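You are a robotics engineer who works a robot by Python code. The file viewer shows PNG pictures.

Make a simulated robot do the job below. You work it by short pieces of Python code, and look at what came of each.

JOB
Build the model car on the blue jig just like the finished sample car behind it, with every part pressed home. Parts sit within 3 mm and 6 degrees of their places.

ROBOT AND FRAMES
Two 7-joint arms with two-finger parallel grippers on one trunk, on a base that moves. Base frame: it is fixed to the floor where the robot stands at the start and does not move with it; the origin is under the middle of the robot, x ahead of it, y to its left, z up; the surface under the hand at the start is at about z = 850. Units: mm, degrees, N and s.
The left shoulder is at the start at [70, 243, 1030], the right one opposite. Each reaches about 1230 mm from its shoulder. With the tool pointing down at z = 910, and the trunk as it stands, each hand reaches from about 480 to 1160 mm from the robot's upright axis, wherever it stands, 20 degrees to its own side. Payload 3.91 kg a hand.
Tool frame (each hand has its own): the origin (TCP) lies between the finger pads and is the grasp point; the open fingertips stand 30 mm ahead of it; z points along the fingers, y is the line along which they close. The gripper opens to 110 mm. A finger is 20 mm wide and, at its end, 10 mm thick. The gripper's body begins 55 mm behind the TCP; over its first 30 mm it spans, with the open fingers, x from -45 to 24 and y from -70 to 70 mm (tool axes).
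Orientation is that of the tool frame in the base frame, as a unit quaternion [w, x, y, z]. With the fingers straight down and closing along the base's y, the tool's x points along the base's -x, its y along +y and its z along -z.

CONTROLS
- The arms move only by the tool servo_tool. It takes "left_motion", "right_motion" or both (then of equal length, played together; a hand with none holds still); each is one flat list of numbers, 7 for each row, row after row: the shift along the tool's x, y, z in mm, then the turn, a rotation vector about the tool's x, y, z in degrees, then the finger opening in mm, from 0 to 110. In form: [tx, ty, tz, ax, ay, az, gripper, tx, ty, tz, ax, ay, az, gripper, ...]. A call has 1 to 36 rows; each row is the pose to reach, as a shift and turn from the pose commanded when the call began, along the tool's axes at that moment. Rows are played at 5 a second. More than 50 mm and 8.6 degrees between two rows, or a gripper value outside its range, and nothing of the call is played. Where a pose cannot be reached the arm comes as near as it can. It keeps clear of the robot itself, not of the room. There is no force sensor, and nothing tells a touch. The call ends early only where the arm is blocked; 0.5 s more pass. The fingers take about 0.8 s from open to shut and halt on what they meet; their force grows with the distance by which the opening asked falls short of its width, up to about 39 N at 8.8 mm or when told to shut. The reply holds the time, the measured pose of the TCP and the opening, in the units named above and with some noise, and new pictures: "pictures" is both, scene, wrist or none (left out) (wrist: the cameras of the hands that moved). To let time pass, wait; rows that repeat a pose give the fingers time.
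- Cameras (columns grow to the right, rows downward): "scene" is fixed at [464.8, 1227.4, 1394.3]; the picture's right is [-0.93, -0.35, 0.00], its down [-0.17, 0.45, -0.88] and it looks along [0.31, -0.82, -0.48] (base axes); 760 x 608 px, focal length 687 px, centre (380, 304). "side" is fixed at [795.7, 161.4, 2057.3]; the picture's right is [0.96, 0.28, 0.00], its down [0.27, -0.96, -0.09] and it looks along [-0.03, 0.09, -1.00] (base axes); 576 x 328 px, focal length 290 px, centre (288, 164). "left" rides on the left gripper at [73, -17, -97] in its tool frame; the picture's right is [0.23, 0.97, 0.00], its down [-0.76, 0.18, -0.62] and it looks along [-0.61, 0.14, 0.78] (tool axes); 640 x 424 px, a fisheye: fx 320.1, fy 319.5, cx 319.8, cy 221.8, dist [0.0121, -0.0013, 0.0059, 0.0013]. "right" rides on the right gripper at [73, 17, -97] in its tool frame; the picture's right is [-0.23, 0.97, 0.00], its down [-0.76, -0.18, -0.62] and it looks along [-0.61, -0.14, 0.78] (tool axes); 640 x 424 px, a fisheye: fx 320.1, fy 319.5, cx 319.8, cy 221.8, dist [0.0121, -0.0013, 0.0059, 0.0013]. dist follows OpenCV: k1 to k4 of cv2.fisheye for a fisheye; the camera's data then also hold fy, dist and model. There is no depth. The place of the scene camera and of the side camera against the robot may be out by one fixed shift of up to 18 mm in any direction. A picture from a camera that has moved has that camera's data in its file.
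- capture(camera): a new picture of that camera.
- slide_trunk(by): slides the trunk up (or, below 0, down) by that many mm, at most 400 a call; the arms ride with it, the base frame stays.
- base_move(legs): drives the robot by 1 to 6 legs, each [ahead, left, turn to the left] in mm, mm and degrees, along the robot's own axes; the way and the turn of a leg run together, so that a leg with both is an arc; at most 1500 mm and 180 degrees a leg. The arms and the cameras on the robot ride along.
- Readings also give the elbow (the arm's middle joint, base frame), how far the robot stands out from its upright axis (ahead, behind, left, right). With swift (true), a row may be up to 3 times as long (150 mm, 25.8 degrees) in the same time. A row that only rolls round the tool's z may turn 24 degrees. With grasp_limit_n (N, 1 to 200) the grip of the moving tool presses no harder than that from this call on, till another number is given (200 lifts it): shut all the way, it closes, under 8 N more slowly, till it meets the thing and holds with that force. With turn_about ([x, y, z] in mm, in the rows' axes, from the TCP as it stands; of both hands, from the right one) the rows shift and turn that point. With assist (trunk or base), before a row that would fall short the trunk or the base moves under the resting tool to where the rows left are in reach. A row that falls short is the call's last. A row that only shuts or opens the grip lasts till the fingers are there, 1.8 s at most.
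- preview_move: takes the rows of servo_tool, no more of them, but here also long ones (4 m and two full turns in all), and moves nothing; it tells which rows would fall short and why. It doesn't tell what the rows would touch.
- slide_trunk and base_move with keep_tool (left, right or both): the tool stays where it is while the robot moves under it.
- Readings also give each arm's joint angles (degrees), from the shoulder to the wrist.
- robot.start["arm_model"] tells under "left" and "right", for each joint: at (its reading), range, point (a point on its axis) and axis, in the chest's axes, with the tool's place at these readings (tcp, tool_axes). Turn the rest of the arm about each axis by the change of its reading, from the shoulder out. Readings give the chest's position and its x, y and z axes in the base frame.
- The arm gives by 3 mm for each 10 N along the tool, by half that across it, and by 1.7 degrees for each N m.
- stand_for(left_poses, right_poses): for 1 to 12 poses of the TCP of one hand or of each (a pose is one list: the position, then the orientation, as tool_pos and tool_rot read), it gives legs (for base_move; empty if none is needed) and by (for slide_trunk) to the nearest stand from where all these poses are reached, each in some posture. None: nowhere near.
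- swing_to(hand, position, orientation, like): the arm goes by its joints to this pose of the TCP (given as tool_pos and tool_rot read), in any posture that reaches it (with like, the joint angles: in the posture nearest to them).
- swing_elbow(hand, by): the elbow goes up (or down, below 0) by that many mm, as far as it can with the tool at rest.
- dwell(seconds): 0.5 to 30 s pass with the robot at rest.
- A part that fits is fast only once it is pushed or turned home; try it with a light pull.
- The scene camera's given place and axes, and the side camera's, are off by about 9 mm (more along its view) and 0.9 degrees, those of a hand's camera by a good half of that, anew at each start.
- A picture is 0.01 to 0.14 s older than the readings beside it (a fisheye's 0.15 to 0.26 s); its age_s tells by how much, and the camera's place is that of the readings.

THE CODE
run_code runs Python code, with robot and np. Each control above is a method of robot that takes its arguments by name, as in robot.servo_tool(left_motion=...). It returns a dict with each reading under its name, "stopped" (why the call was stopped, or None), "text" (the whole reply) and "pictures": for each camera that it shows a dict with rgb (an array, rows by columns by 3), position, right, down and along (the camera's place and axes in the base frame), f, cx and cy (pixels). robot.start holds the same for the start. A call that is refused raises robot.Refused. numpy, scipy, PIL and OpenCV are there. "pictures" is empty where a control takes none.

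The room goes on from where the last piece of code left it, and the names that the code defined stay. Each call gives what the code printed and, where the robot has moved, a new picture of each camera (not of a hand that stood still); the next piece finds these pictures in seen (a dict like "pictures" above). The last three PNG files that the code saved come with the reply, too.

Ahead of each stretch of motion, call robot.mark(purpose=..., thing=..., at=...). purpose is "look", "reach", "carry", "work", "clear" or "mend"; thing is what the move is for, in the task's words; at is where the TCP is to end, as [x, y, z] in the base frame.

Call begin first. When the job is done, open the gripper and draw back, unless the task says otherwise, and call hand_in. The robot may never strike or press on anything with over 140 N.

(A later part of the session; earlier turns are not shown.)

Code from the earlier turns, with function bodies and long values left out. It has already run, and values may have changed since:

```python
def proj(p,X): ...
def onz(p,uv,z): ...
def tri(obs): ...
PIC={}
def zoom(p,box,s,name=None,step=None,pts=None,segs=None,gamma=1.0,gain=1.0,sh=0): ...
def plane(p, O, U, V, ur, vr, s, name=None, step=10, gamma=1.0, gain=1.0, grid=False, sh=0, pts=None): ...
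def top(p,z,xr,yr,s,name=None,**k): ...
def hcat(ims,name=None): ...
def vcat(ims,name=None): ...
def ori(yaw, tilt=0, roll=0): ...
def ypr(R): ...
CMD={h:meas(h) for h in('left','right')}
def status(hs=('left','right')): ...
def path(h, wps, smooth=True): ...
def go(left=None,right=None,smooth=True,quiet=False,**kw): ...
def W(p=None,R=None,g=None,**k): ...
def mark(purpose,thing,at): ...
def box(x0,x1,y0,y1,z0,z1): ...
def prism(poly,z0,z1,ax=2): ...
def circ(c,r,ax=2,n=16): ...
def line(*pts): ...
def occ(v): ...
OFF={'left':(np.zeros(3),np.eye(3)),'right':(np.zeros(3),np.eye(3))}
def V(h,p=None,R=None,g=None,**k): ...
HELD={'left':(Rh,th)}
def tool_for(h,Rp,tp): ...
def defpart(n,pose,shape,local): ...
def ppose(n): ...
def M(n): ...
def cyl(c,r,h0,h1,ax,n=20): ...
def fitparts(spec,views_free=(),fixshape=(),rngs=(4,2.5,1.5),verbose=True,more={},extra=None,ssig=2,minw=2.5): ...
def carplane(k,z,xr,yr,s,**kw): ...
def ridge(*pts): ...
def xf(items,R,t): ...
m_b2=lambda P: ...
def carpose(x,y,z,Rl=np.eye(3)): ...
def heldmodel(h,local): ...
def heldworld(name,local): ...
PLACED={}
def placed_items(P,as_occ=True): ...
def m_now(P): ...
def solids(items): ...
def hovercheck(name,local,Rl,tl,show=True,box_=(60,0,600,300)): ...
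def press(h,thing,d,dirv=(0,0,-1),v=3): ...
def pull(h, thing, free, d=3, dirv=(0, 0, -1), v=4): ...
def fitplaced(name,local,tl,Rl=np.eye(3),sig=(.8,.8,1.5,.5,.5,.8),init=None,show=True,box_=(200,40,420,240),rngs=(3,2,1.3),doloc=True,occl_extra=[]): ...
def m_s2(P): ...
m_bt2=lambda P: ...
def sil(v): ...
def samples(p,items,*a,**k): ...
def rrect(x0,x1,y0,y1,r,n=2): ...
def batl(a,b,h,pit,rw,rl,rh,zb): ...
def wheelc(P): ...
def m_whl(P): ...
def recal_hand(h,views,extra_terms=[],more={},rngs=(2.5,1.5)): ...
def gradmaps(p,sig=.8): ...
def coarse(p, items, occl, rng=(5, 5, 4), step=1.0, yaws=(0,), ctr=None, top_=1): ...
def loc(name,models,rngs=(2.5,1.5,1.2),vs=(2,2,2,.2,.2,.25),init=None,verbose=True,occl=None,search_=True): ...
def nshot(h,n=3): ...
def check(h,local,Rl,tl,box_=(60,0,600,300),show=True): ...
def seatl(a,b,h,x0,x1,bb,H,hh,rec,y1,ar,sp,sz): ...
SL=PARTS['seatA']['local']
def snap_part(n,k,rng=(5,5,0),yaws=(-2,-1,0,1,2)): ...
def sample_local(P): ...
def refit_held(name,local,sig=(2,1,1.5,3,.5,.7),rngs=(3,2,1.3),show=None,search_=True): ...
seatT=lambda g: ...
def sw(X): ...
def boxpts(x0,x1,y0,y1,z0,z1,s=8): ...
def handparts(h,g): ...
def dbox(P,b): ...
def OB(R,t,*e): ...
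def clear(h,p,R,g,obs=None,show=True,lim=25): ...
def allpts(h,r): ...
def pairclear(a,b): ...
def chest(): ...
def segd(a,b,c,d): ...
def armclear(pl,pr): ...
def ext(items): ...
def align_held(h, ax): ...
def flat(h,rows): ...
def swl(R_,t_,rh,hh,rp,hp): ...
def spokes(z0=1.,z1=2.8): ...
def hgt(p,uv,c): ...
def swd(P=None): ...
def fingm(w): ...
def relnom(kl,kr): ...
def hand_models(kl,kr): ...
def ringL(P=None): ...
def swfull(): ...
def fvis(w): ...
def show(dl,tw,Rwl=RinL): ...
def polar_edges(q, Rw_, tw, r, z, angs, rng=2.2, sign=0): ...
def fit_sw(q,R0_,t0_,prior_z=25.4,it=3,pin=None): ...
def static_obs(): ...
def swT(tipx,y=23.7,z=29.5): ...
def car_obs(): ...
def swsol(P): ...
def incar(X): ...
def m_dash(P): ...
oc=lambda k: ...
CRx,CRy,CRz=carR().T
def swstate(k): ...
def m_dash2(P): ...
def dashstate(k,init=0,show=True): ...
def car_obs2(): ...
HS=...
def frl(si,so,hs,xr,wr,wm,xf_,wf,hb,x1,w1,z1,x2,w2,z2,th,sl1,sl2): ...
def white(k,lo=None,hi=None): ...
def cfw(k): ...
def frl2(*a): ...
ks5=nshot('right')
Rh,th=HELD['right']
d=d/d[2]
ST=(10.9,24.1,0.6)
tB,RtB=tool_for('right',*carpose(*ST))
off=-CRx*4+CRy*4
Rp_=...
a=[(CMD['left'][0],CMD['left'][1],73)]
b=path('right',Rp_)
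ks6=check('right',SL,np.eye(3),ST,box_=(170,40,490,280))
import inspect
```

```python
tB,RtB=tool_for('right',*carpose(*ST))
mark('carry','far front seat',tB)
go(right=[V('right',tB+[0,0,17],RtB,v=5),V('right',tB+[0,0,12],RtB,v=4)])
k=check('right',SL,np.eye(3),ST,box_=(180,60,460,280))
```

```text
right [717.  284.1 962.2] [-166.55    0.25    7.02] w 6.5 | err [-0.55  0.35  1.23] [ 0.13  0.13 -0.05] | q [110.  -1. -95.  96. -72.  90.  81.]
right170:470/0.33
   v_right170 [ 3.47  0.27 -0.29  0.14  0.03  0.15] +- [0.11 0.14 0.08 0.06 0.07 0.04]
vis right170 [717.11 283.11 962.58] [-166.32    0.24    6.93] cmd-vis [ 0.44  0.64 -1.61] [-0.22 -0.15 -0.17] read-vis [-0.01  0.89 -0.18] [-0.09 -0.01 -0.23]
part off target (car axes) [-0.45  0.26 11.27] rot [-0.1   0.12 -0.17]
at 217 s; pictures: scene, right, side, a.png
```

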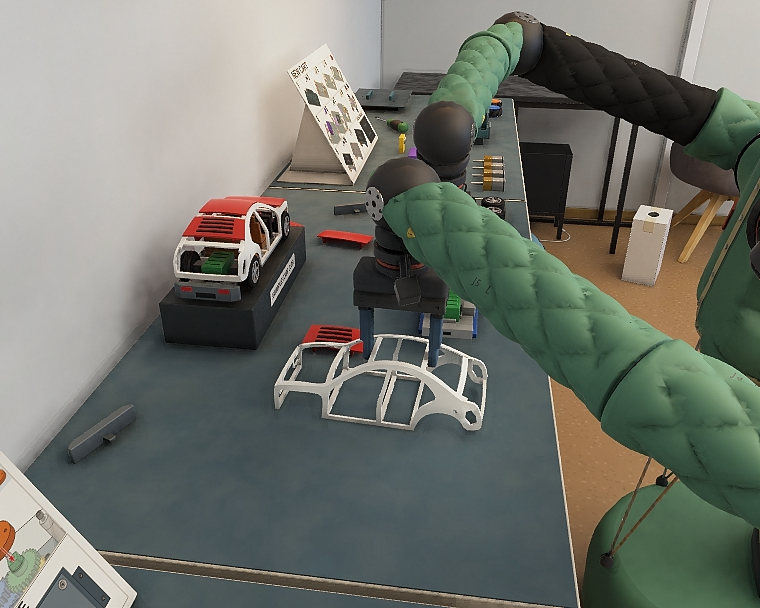

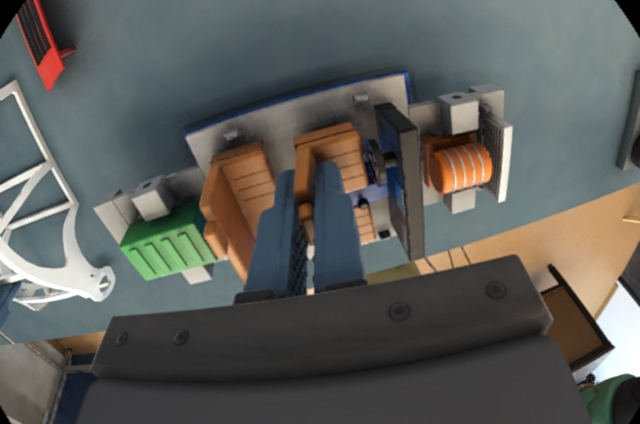

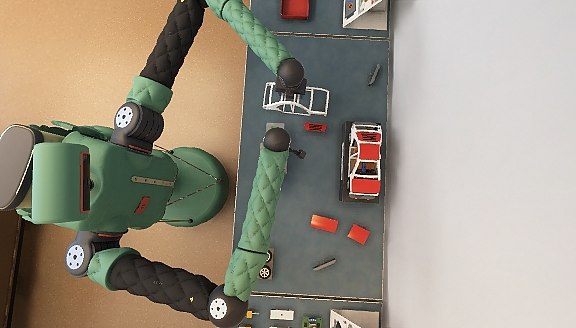

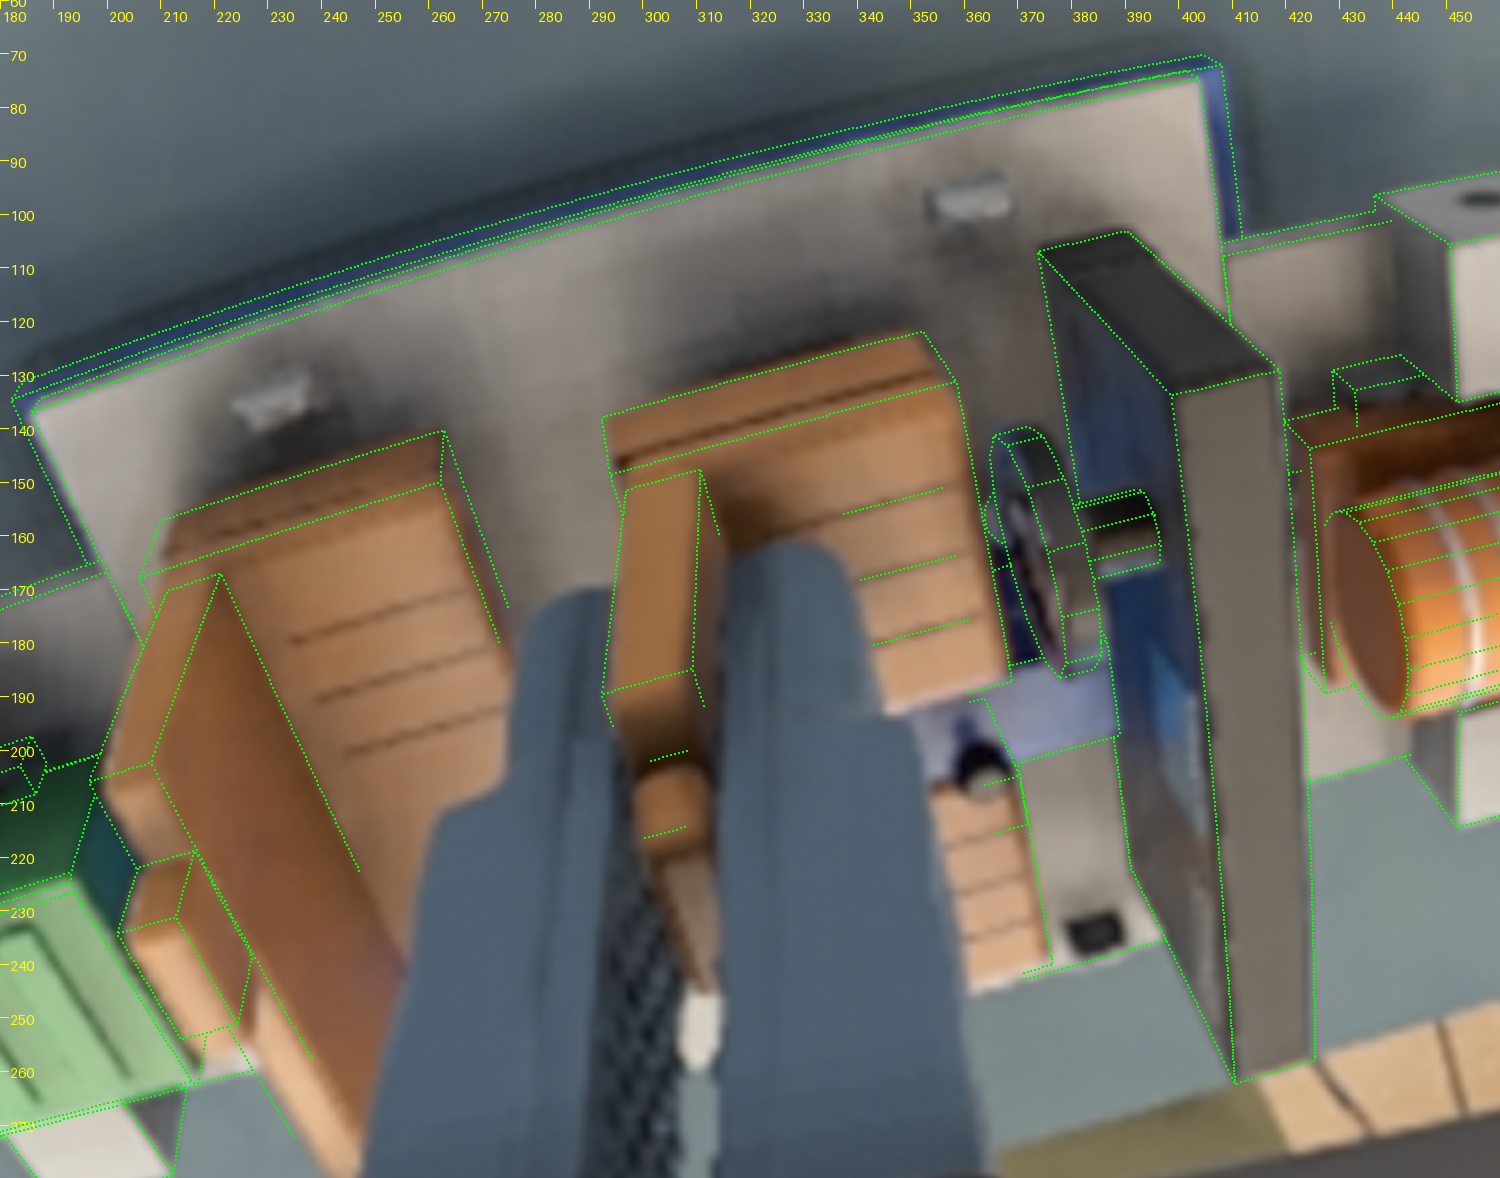

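```python
go(right=[V('right',tB+[0,0,10],RtB,v=3),V('right',tB+[0,0,0.5],RtB,v=3.5)])
k=check('right',SL,np.eye(3),ST,box_=(180,60,460,280))
```

```text
right [716.3 281.4 951.2] [-166.55    0.35    6.89] w 6.5 | err [-0.96 -1.91  1.03] [ 0.32  0.38 -0.23] | q [109.  -1. -96.  96. -73.  89.  81.]
right171:529/0.27
   v_right171 [ 3.29  0.39 -1.06  0.09 -0.    0.19] +- [0.08 0.11 0.07 0.06 0.06 0.04]
vis right171 [717.23 282.1  951.95] [-166.34    0.24    6.87] cmd-vis [ 0.03  1.21 -1.78] [-0.37 -0.28  0.01] read-vis [-0.83 -0.7  -0.75] [-0.05  0.1  -0.21]
part off target (car axes) [0.5  0.12 0.62] rot [-0.1   0.18 -0.19]
at 219 s; pictures: scene, right, side, a.png
```

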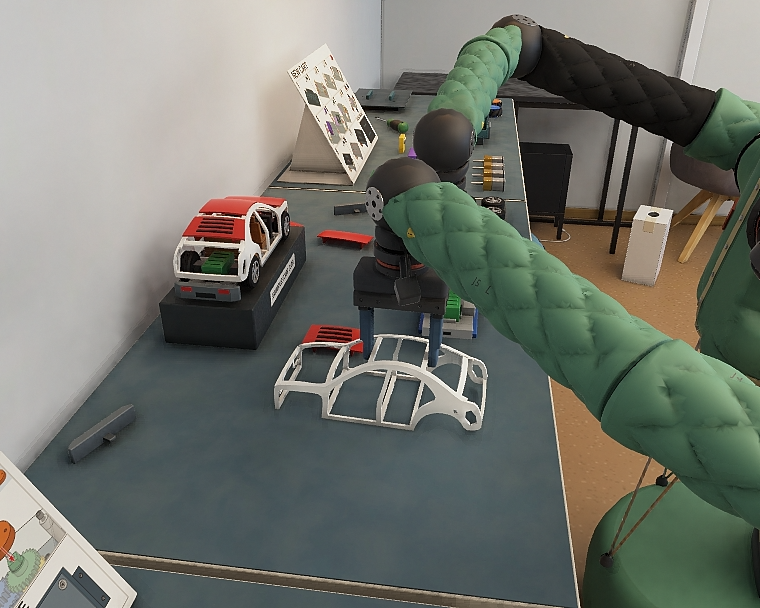

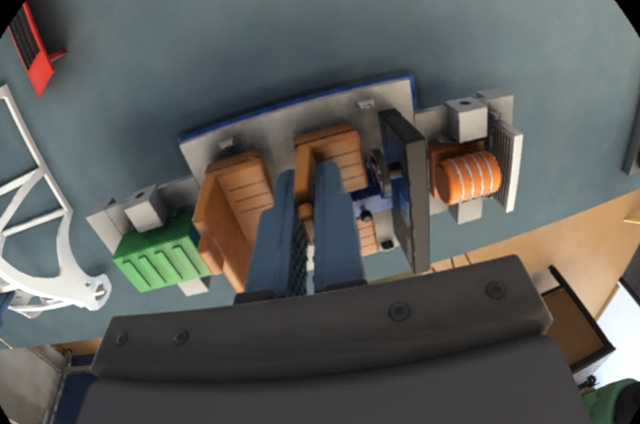

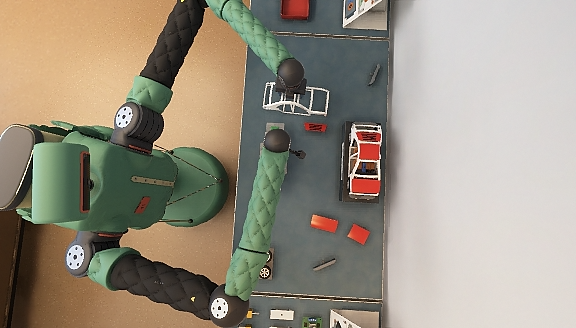

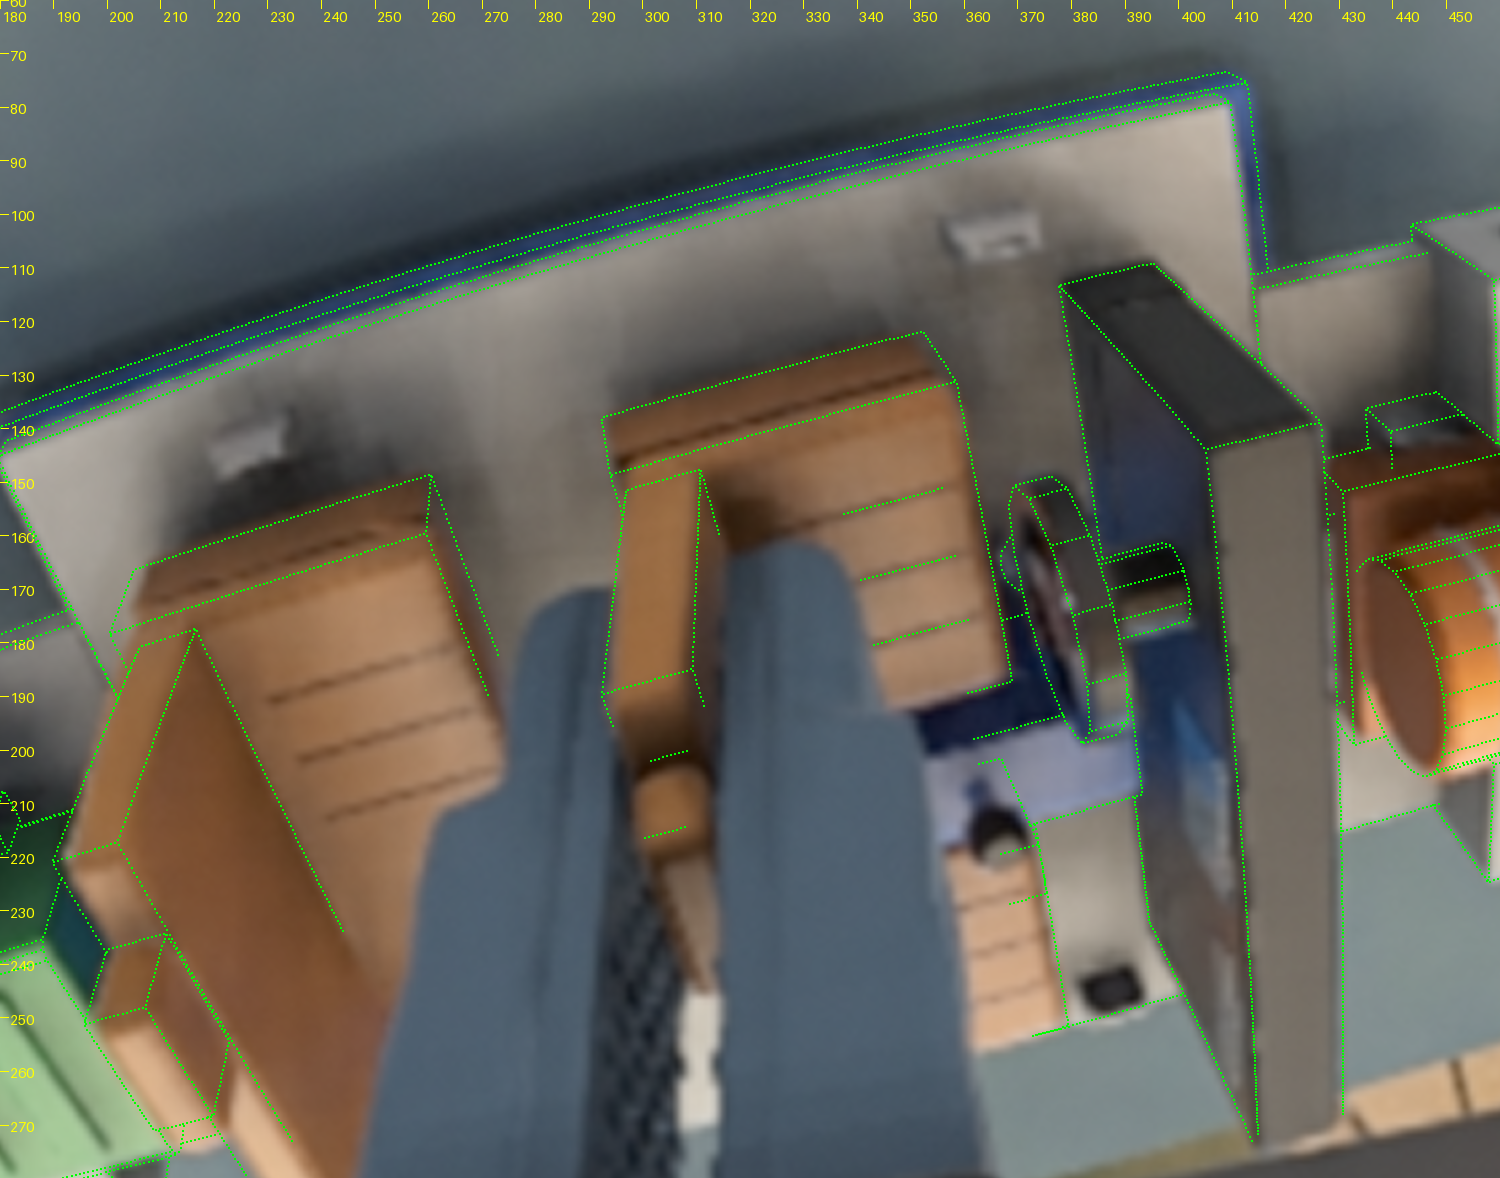

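```python
mark('work','far front seat',tB)
go(right=[V('right',tB+[0,0,-7],RtB,v=3)])
k=check('right',SL,np.eye(3),ST,box_=(180,60,460,280),show=False)
print(PLACED)
```

```text
right [716.2 282.1 951.2] [-165.95    0.04    7.85] w 6.5 | err [-0.65 -1.78  8.7 ] [-0.39 -0.01  0.19] | q [109.  -1. -96.  96. -73.  90.  81.]
right172:534/0.30
   v_right172 [ 3.91 -0.29 -0.56  0.15 -0.05  0.25] +- [0.08 0.11 0.07 0.06 0.06 0.03]
vis right172 [716.48 282.75 951.35] [-165.87    0.      7.67] cmd-vis [ 0.38  1.13 -8.84] [ 0.21  0.01 -0.27] read-vis [-0.28 -0.55 -0.15] [-0.2  0.1 -0.2]
part off target (car axes) [ 0.39 -0.12  0.24] rot [ 0.14 -0.62  0.28]
{'bench': (<function defpart.<locals>.<lambda> at 0x7facb1200ea0>, array([[ 1.  ,  0.01,  0.  ],
       [-0.01,  1.  , -0.  ],
       [-0.  ,  0.  ,  1.  ]]), (np.float64(-36.96352793524697), 0, 1.5)), 'bat': (<function defpart.<locals>.<lambda> at 0x7facb122d120>, array([[-1., -0.,  0.],
       [ 0., -1.,  0.],
       [ 0.,  0.,  1.]]), (-97.5, 0, 0.9)), 'seatA': (<function defpart.<locals>.<lambda> at 0x7facb1078180>, array([[1., 0., 0.],
       [0., 1., 0.],
       [0., 0., 1.]]), (11.2, -24.2, 0.8)), 'eng': (<function defpart.<locals>.<lambda> at 0x7facb12025c0>, array([[1., 0., 0.],
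       [0., 1., 0.],
       [0., 0., 1.]]), (82.2, -0.3, 1.0)), 'gri': (<function defpart.<locals>.<lambda> at 0x7facb12011c0>, array([[1., 0., 0.],
       [0., 1., 0.],
       [0., 0., 1.]]), (108.5, -0.3, 0.0)), 'dash': (<function defpart.<locals>.<lambda> at 0x7facb1203100>, array([[1., 0., 0.],
       [0., 1., 0.],
       [0., 0., 1.]]), (np.float64(45.974323013526316), np.float64(-0.2515346249596867), 0.0)), 'sw': (<function swsol at 0x7facb122e520>, array([[ 0.,  0.,  1.],
       [ 0.,  1.,  0.],
       [-1.,  0.,  0.]]), (28.9, 23.7, 29.5)), 'con': (<function defpart.<locals>.<lambda> at 0x7facb1203a60>, array([[1., 0., 0.],
       [0., 1., 0.],
       [0., 0., 1.]]), (20.9, 0.2, 0.5))}
at 221 s; pictures: scene, side
```

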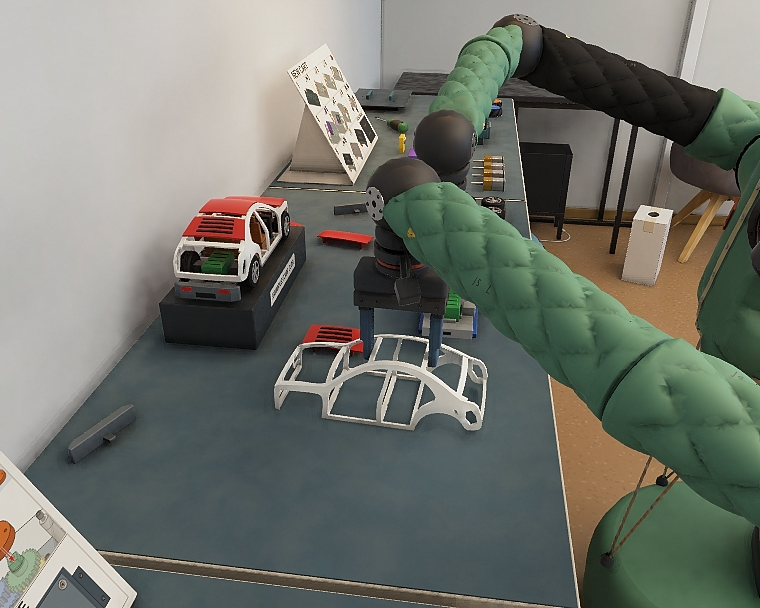

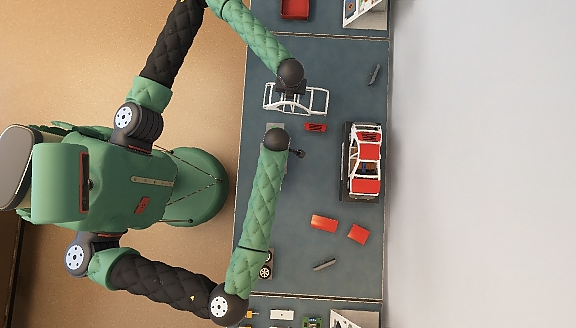

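```python
PLACED['seatB']=(SL,np.eye(3),(11.2,24.1,0.8))
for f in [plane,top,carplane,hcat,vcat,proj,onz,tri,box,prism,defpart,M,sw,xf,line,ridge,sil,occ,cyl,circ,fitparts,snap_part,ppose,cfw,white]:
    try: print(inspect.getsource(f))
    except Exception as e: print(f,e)
def where(X,minpix=0):
    out=[]
    for k,p in PIC.items():
        try:
            uv=proj(p,np.atleast_2d(np.array(X,float)))[0]; d=np.linalg.norm(np.array(X)-p['position'])
            if (np.array(X)-p['position'])@p['along']>0 and 10<uv[0]<p['rgb'].shape[1]-10 and 5<uv[1]<(270 if p['cam'] in('left','right') else 600): out.append((round(d/p['f'],2),k,uv.round(),p['position'].round()))
        except Exception as e: pass
    return sorted(out,key=lambda a:a[0])
for X in [(968,80,855),(1118,75,855),(830,452,855)]:
    print(X)
    for o in where(X)[:14]: print('  ',o)
```

```text
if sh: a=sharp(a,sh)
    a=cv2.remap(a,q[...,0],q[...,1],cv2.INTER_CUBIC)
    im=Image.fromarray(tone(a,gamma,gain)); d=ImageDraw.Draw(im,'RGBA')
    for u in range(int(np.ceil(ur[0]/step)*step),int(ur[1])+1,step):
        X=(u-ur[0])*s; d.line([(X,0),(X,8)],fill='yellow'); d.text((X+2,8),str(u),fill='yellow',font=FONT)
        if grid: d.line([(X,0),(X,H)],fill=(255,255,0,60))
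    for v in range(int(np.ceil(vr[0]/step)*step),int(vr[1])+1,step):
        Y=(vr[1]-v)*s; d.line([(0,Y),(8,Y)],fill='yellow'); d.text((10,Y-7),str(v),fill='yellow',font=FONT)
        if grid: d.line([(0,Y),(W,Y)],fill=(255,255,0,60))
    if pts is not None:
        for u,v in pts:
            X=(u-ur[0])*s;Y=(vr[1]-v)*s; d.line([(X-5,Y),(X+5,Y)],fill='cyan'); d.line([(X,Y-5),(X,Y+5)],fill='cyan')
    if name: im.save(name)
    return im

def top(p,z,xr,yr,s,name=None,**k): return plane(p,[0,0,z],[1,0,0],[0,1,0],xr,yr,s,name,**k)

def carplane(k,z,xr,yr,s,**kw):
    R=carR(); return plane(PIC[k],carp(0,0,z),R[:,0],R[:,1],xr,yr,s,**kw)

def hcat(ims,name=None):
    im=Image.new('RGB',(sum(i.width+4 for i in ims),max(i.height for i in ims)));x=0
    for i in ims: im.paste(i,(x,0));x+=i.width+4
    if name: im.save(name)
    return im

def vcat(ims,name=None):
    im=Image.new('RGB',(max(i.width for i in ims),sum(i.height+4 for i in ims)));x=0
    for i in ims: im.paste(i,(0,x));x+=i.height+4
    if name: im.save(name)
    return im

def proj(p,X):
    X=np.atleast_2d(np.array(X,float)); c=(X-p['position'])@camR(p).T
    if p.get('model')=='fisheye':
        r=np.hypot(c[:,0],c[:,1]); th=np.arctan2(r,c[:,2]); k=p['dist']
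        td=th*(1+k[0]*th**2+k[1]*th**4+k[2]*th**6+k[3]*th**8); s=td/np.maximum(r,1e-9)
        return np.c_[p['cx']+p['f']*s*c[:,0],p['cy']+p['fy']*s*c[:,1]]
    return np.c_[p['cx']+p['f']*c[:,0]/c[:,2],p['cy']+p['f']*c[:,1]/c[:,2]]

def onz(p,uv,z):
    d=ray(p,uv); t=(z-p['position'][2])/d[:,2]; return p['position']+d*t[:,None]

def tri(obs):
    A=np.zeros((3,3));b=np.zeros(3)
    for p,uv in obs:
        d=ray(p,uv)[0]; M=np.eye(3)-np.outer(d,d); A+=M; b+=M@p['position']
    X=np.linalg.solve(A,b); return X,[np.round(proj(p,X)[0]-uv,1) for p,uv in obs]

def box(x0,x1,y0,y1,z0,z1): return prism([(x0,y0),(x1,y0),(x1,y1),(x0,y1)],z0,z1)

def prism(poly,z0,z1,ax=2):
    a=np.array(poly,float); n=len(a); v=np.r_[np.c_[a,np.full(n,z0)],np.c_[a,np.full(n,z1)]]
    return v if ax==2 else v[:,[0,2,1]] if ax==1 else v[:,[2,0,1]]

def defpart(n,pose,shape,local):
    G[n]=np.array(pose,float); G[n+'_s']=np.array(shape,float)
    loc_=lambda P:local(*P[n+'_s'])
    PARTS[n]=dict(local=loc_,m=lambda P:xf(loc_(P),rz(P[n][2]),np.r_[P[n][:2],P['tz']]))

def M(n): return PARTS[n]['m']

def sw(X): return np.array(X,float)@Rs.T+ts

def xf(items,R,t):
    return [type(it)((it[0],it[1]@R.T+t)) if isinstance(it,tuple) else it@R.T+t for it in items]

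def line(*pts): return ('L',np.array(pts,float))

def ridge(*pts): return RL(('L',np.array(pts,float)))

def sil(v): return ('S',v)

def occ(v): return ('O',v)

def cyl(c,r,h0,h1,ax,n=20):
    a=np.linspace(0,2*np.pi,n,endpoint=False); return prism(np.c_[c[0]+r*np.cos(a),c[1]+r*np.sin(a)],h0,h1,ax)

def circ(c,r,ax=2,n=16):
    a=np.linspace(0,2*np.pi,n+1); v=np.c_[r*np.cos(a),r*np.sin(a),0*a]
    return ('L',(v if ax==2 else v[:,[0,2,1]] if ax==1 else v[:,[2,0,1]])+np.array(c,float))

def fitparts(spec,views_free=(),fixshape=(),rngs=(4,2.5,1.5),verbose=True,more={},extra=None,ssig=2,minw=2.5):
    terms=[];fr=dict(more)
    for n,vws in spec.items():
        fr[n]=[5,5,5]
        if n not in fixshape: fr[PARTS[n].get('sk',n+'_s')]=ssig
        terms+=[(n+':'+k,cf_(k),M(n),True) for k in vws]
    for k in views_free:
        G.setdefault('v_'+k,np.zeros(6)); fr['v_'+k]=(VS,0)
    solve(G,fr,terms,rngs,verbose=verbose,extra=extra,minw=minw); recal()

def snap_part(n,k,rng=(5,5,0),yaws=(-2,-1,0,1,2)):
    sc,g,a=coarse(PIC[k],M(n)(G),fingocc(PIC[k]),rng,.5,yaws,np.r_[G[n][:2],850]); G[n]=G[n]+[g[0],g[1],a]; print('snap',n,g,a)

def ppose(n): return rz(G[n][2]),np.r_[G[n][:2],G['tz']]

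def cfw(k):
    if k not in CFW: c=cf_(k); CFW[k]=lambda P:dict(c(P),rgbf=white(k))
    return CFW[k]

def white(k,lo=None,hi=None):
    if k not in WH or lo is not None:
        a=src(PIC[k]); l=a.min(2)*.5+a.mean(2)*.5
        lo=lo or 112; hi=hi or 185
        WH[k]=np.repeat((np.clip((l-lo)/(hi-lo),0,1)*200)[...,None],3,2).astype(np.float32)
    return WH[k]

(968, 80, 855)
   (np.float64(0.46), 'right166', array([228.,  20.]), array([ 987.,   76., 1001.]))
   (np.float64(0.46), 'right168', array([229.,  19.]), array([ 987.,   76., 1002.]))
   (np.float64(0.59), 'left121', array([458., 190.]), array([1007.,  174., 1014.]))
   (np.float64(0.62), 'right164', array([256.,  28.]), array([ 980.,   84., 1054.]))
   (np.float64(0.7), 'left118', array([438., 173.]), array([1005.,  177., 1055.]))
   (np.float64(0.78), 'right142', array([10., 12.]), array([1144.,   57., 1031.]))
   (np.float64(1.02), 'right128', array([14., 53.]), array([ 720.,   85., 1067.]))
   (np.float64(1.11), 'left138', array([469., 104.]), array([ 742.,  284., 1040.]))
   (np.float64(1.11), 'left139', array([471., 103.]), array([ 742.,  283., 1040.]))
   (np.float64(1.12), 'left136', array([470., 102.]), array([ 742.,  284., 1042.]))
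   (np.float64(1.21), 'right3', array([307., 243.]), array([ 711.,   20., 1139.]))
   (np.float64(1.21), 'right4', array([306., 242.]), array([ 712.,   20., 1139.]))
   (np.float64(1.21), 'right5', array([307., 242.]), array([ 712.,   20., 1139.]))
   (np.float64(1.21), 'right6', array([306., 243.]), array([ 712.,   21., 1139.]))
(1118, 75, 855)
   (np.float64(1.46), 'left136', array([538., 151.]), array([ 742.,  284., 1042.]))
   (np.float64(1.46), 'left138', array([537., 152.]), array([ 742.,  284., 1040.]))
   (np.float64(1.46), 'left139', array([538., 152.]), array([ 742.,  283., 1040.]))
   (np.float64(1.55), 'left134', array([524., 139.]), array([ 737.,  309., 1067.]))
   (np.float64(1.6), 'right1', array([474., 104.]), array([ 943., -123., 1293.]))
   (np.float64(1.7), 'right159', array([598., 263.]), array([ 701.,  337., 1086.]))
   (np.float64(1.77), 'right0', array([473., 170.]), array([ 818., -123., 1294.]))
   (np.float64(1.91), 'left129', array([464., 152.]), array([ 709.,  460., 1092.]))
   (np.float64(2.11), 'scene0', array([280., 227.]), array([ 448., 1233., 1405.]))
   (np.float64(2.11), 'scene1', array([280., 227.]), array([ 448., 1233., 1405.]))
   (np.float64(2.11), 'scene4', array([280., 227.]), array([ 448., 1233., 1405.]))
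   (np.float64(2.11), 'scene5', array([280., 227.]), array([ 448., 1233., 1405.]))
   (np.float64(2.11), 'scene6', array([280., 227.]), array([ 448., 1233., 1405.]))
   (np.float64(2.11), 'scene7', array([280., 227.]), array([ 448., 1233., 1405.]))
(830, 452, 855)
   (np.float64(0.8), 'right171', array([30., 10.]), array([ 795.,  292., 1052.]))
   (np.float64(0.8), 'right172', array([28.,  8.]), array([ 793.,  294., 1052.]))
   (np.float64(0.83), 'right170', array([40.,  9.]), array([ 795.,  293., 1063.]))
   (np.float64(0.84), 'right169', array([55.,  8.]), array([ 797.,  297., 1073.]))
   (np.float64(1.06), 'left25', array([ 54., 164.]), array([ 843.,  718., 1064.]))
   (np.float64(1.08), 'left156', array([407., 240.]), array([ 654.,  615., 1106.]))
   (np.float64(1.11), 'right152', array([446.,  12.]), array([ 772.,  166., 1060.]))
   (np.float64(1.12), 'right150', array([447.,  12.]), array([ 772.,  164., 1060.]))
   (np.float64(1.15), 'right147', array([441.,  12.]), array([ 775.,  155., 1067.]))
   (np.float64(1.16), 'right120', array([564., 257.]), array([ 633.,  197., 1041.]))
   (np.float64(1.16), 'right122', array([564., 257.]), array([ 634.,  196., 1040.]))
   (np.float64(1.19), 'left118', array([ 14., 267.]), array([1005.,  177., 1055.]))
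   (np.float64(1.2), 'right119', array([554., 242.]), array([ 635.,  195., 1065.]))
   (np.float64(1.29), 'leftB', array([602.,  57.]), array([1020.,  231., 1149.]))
at 221 s; pictures: none, as the robot has not moved
```

```python
hcat([zoom(PIC['left118'],(0,0,640,424),1.5),zoom(PIC['left121'],(0,0,640,424),1.5)],'a.png')
hcat([zoom(PIC['right164'],(0,0,640,424),1.5),zoom(PIC['right142'],(0,0,640,424),1.5)],'b.png')
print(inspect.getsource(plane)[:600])
for X in [sw((90,0,50)),sw((-30,0,82)),sw((-85,0,65))]:
    print(X)
    for o in where(X)[:10]: print('  ',o)
```

```text
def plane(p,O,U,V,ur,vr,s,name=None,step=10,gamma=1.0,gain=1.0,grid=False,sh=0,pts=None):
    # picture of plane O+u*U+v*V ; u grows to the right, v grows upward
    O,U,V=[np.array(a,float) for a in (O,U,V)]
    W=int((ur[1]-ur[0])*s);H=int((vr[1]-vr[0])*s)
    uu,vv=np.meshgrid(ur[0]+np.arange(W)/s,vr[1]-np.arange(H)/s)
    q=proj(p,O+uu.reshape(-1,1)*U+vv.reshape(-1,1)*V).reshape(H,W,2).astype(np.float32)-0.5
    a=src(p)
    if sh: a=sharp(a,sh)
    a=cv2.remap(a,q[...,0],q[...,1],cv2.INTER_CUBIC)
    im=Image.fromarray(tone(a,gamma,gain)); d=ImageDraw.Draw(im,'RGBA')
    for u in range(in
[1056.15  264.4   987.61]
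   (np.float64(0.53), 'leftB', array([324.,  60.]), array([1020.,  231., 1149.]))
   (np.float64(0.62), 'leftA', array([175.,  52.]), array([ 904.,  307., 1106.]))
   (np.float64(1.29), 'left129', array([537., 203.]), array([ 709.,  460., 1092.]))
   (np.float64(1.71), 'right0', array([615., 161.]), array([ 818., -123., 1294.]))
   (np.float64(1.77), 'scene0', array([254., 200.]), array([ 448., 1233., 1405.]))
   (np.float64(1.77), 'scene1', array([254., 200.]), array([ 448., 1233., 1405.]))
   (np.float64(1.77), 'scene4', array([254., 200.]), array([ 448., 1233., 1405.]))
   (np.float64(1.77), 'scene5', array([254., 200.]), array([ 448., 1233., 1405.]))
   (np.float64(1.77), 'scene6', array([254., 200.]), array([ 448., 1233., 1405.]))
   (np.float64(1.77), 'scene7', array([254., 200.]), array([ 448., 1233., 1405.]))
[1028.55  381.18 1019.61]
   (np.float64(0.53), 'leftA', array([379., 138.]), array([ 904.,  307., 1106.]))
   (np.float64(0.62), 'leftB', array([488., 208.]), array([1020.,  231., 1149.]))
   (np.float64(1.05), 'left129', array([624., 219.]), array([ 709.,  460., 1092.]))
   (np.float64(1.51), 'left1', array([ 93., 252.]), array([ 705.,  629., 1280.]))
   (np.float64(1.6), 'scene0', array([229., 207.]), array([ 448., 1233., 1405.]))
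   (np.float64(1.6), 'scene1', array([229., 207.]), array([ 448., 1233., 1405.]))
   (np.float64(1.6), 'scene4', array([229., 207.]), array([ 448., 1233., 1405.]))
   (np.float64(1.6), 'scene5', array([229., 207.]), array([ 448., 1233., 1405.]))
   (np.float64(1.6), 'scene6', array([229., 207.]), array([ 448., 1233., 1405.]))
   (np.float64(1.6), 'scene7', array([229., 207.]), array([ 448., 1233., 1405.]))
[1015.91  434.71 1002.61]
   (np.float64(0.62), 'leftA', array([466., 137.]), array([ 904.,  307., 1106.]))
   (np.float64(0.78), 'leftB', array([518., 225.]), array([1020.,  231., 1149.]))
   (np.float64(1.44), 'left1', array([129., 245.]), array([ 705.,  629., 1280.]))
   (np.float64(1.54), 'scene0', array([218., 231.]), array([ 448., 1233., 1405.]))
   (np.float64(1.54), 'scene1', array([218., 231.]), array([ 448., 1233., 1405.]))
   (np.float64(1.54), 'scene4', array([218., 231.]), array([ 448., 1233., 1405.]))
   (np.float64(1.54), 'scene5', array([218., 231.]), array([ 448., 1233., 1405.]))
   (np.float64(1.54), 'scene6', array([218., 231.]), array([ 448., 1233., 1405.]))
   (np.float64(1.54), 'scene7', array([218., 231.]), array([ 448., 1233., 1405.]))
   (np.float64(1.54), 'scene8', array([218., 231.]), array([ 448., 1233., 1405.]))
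at 221 s; pictures: a.png, b.png
```

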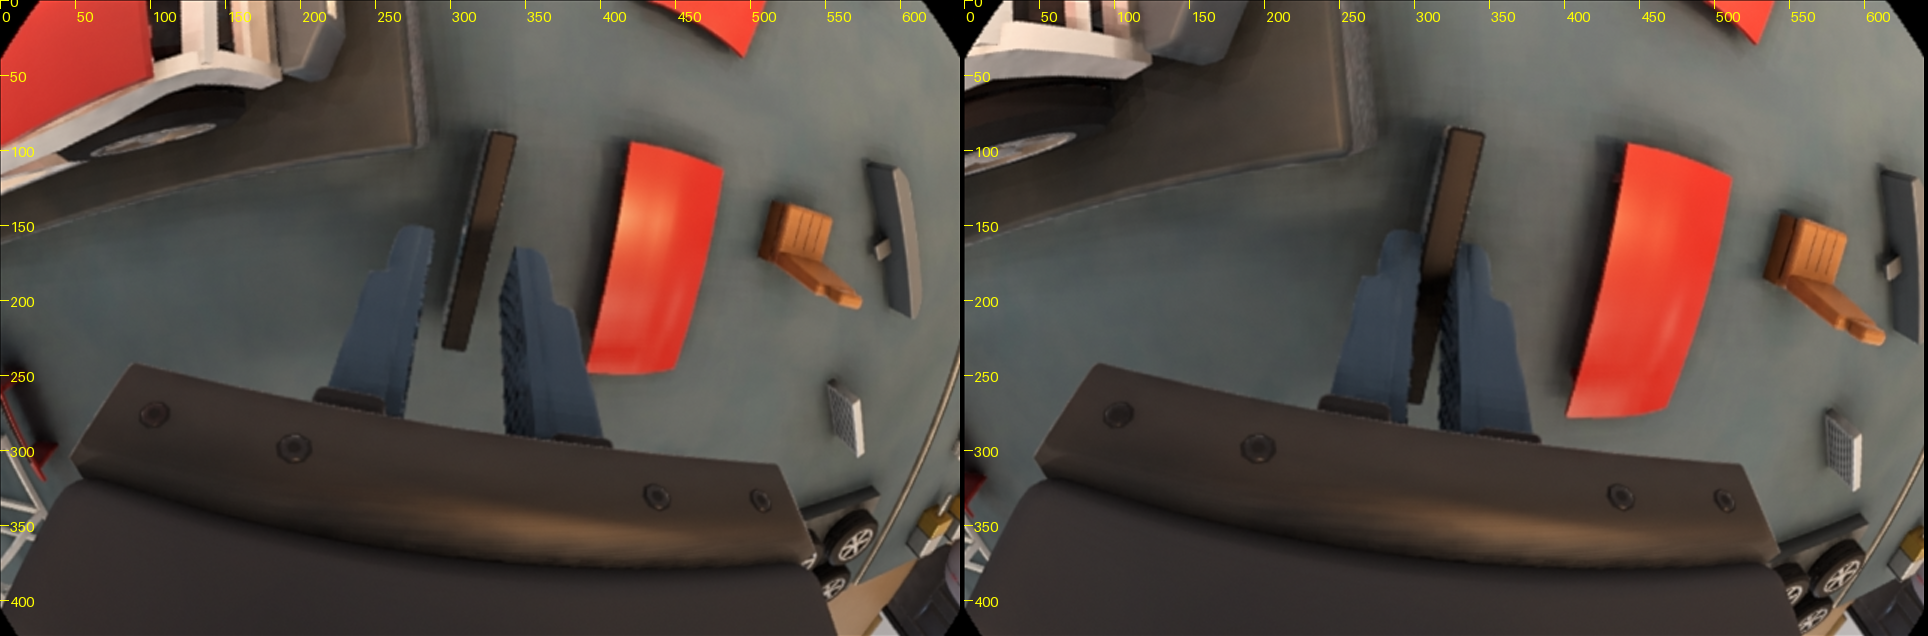

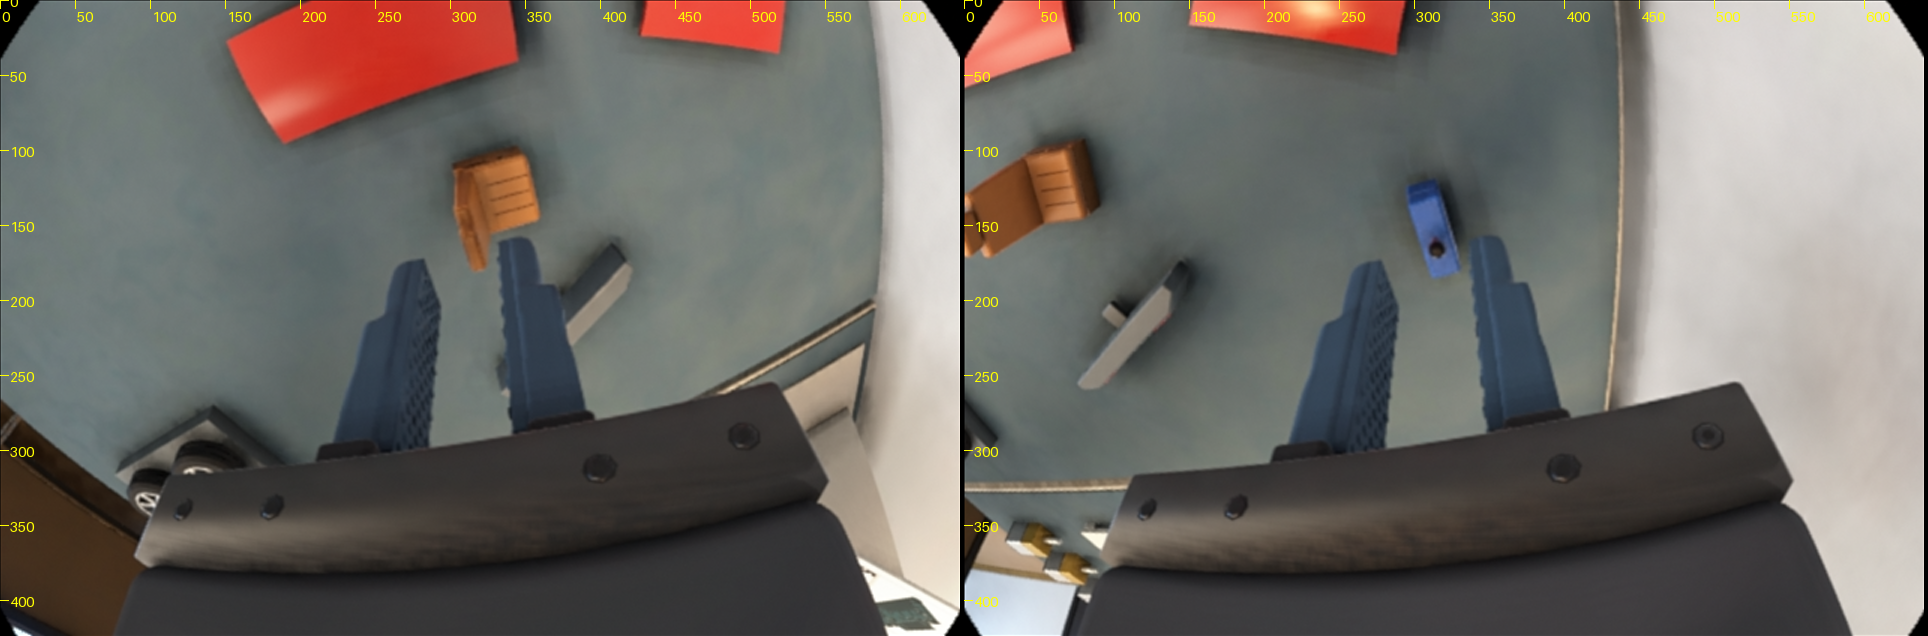

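```python
zoom(PIC['leftA'],(60,0,600,290),3.3,'a.png',gamma=.8)
zoom(PIC['leftB'],(160,0,620,300),3.6,'b.png',gamma=.8)
p=PIC['scene11'] if 'scene11' in PIC else None
print([k for k in PIC if k.startswith('scene') or k.startswith('side')])
hcat([zoom(PIC['scene11'],(160,180,400,360),4,gamma=.8),zoom(PIC['left129'],(420,110,640,280),4,gamma=.8)],'c.png')
```

```text
['scene0', 'side0', 'scene1', 'scene4', 'scene5', 'scene6', 'scene7', 'scene8', 'scene9', 'scene10', 'scene11', 'side11']
at 221 s; pictures: a.png, b.png, c.png
```

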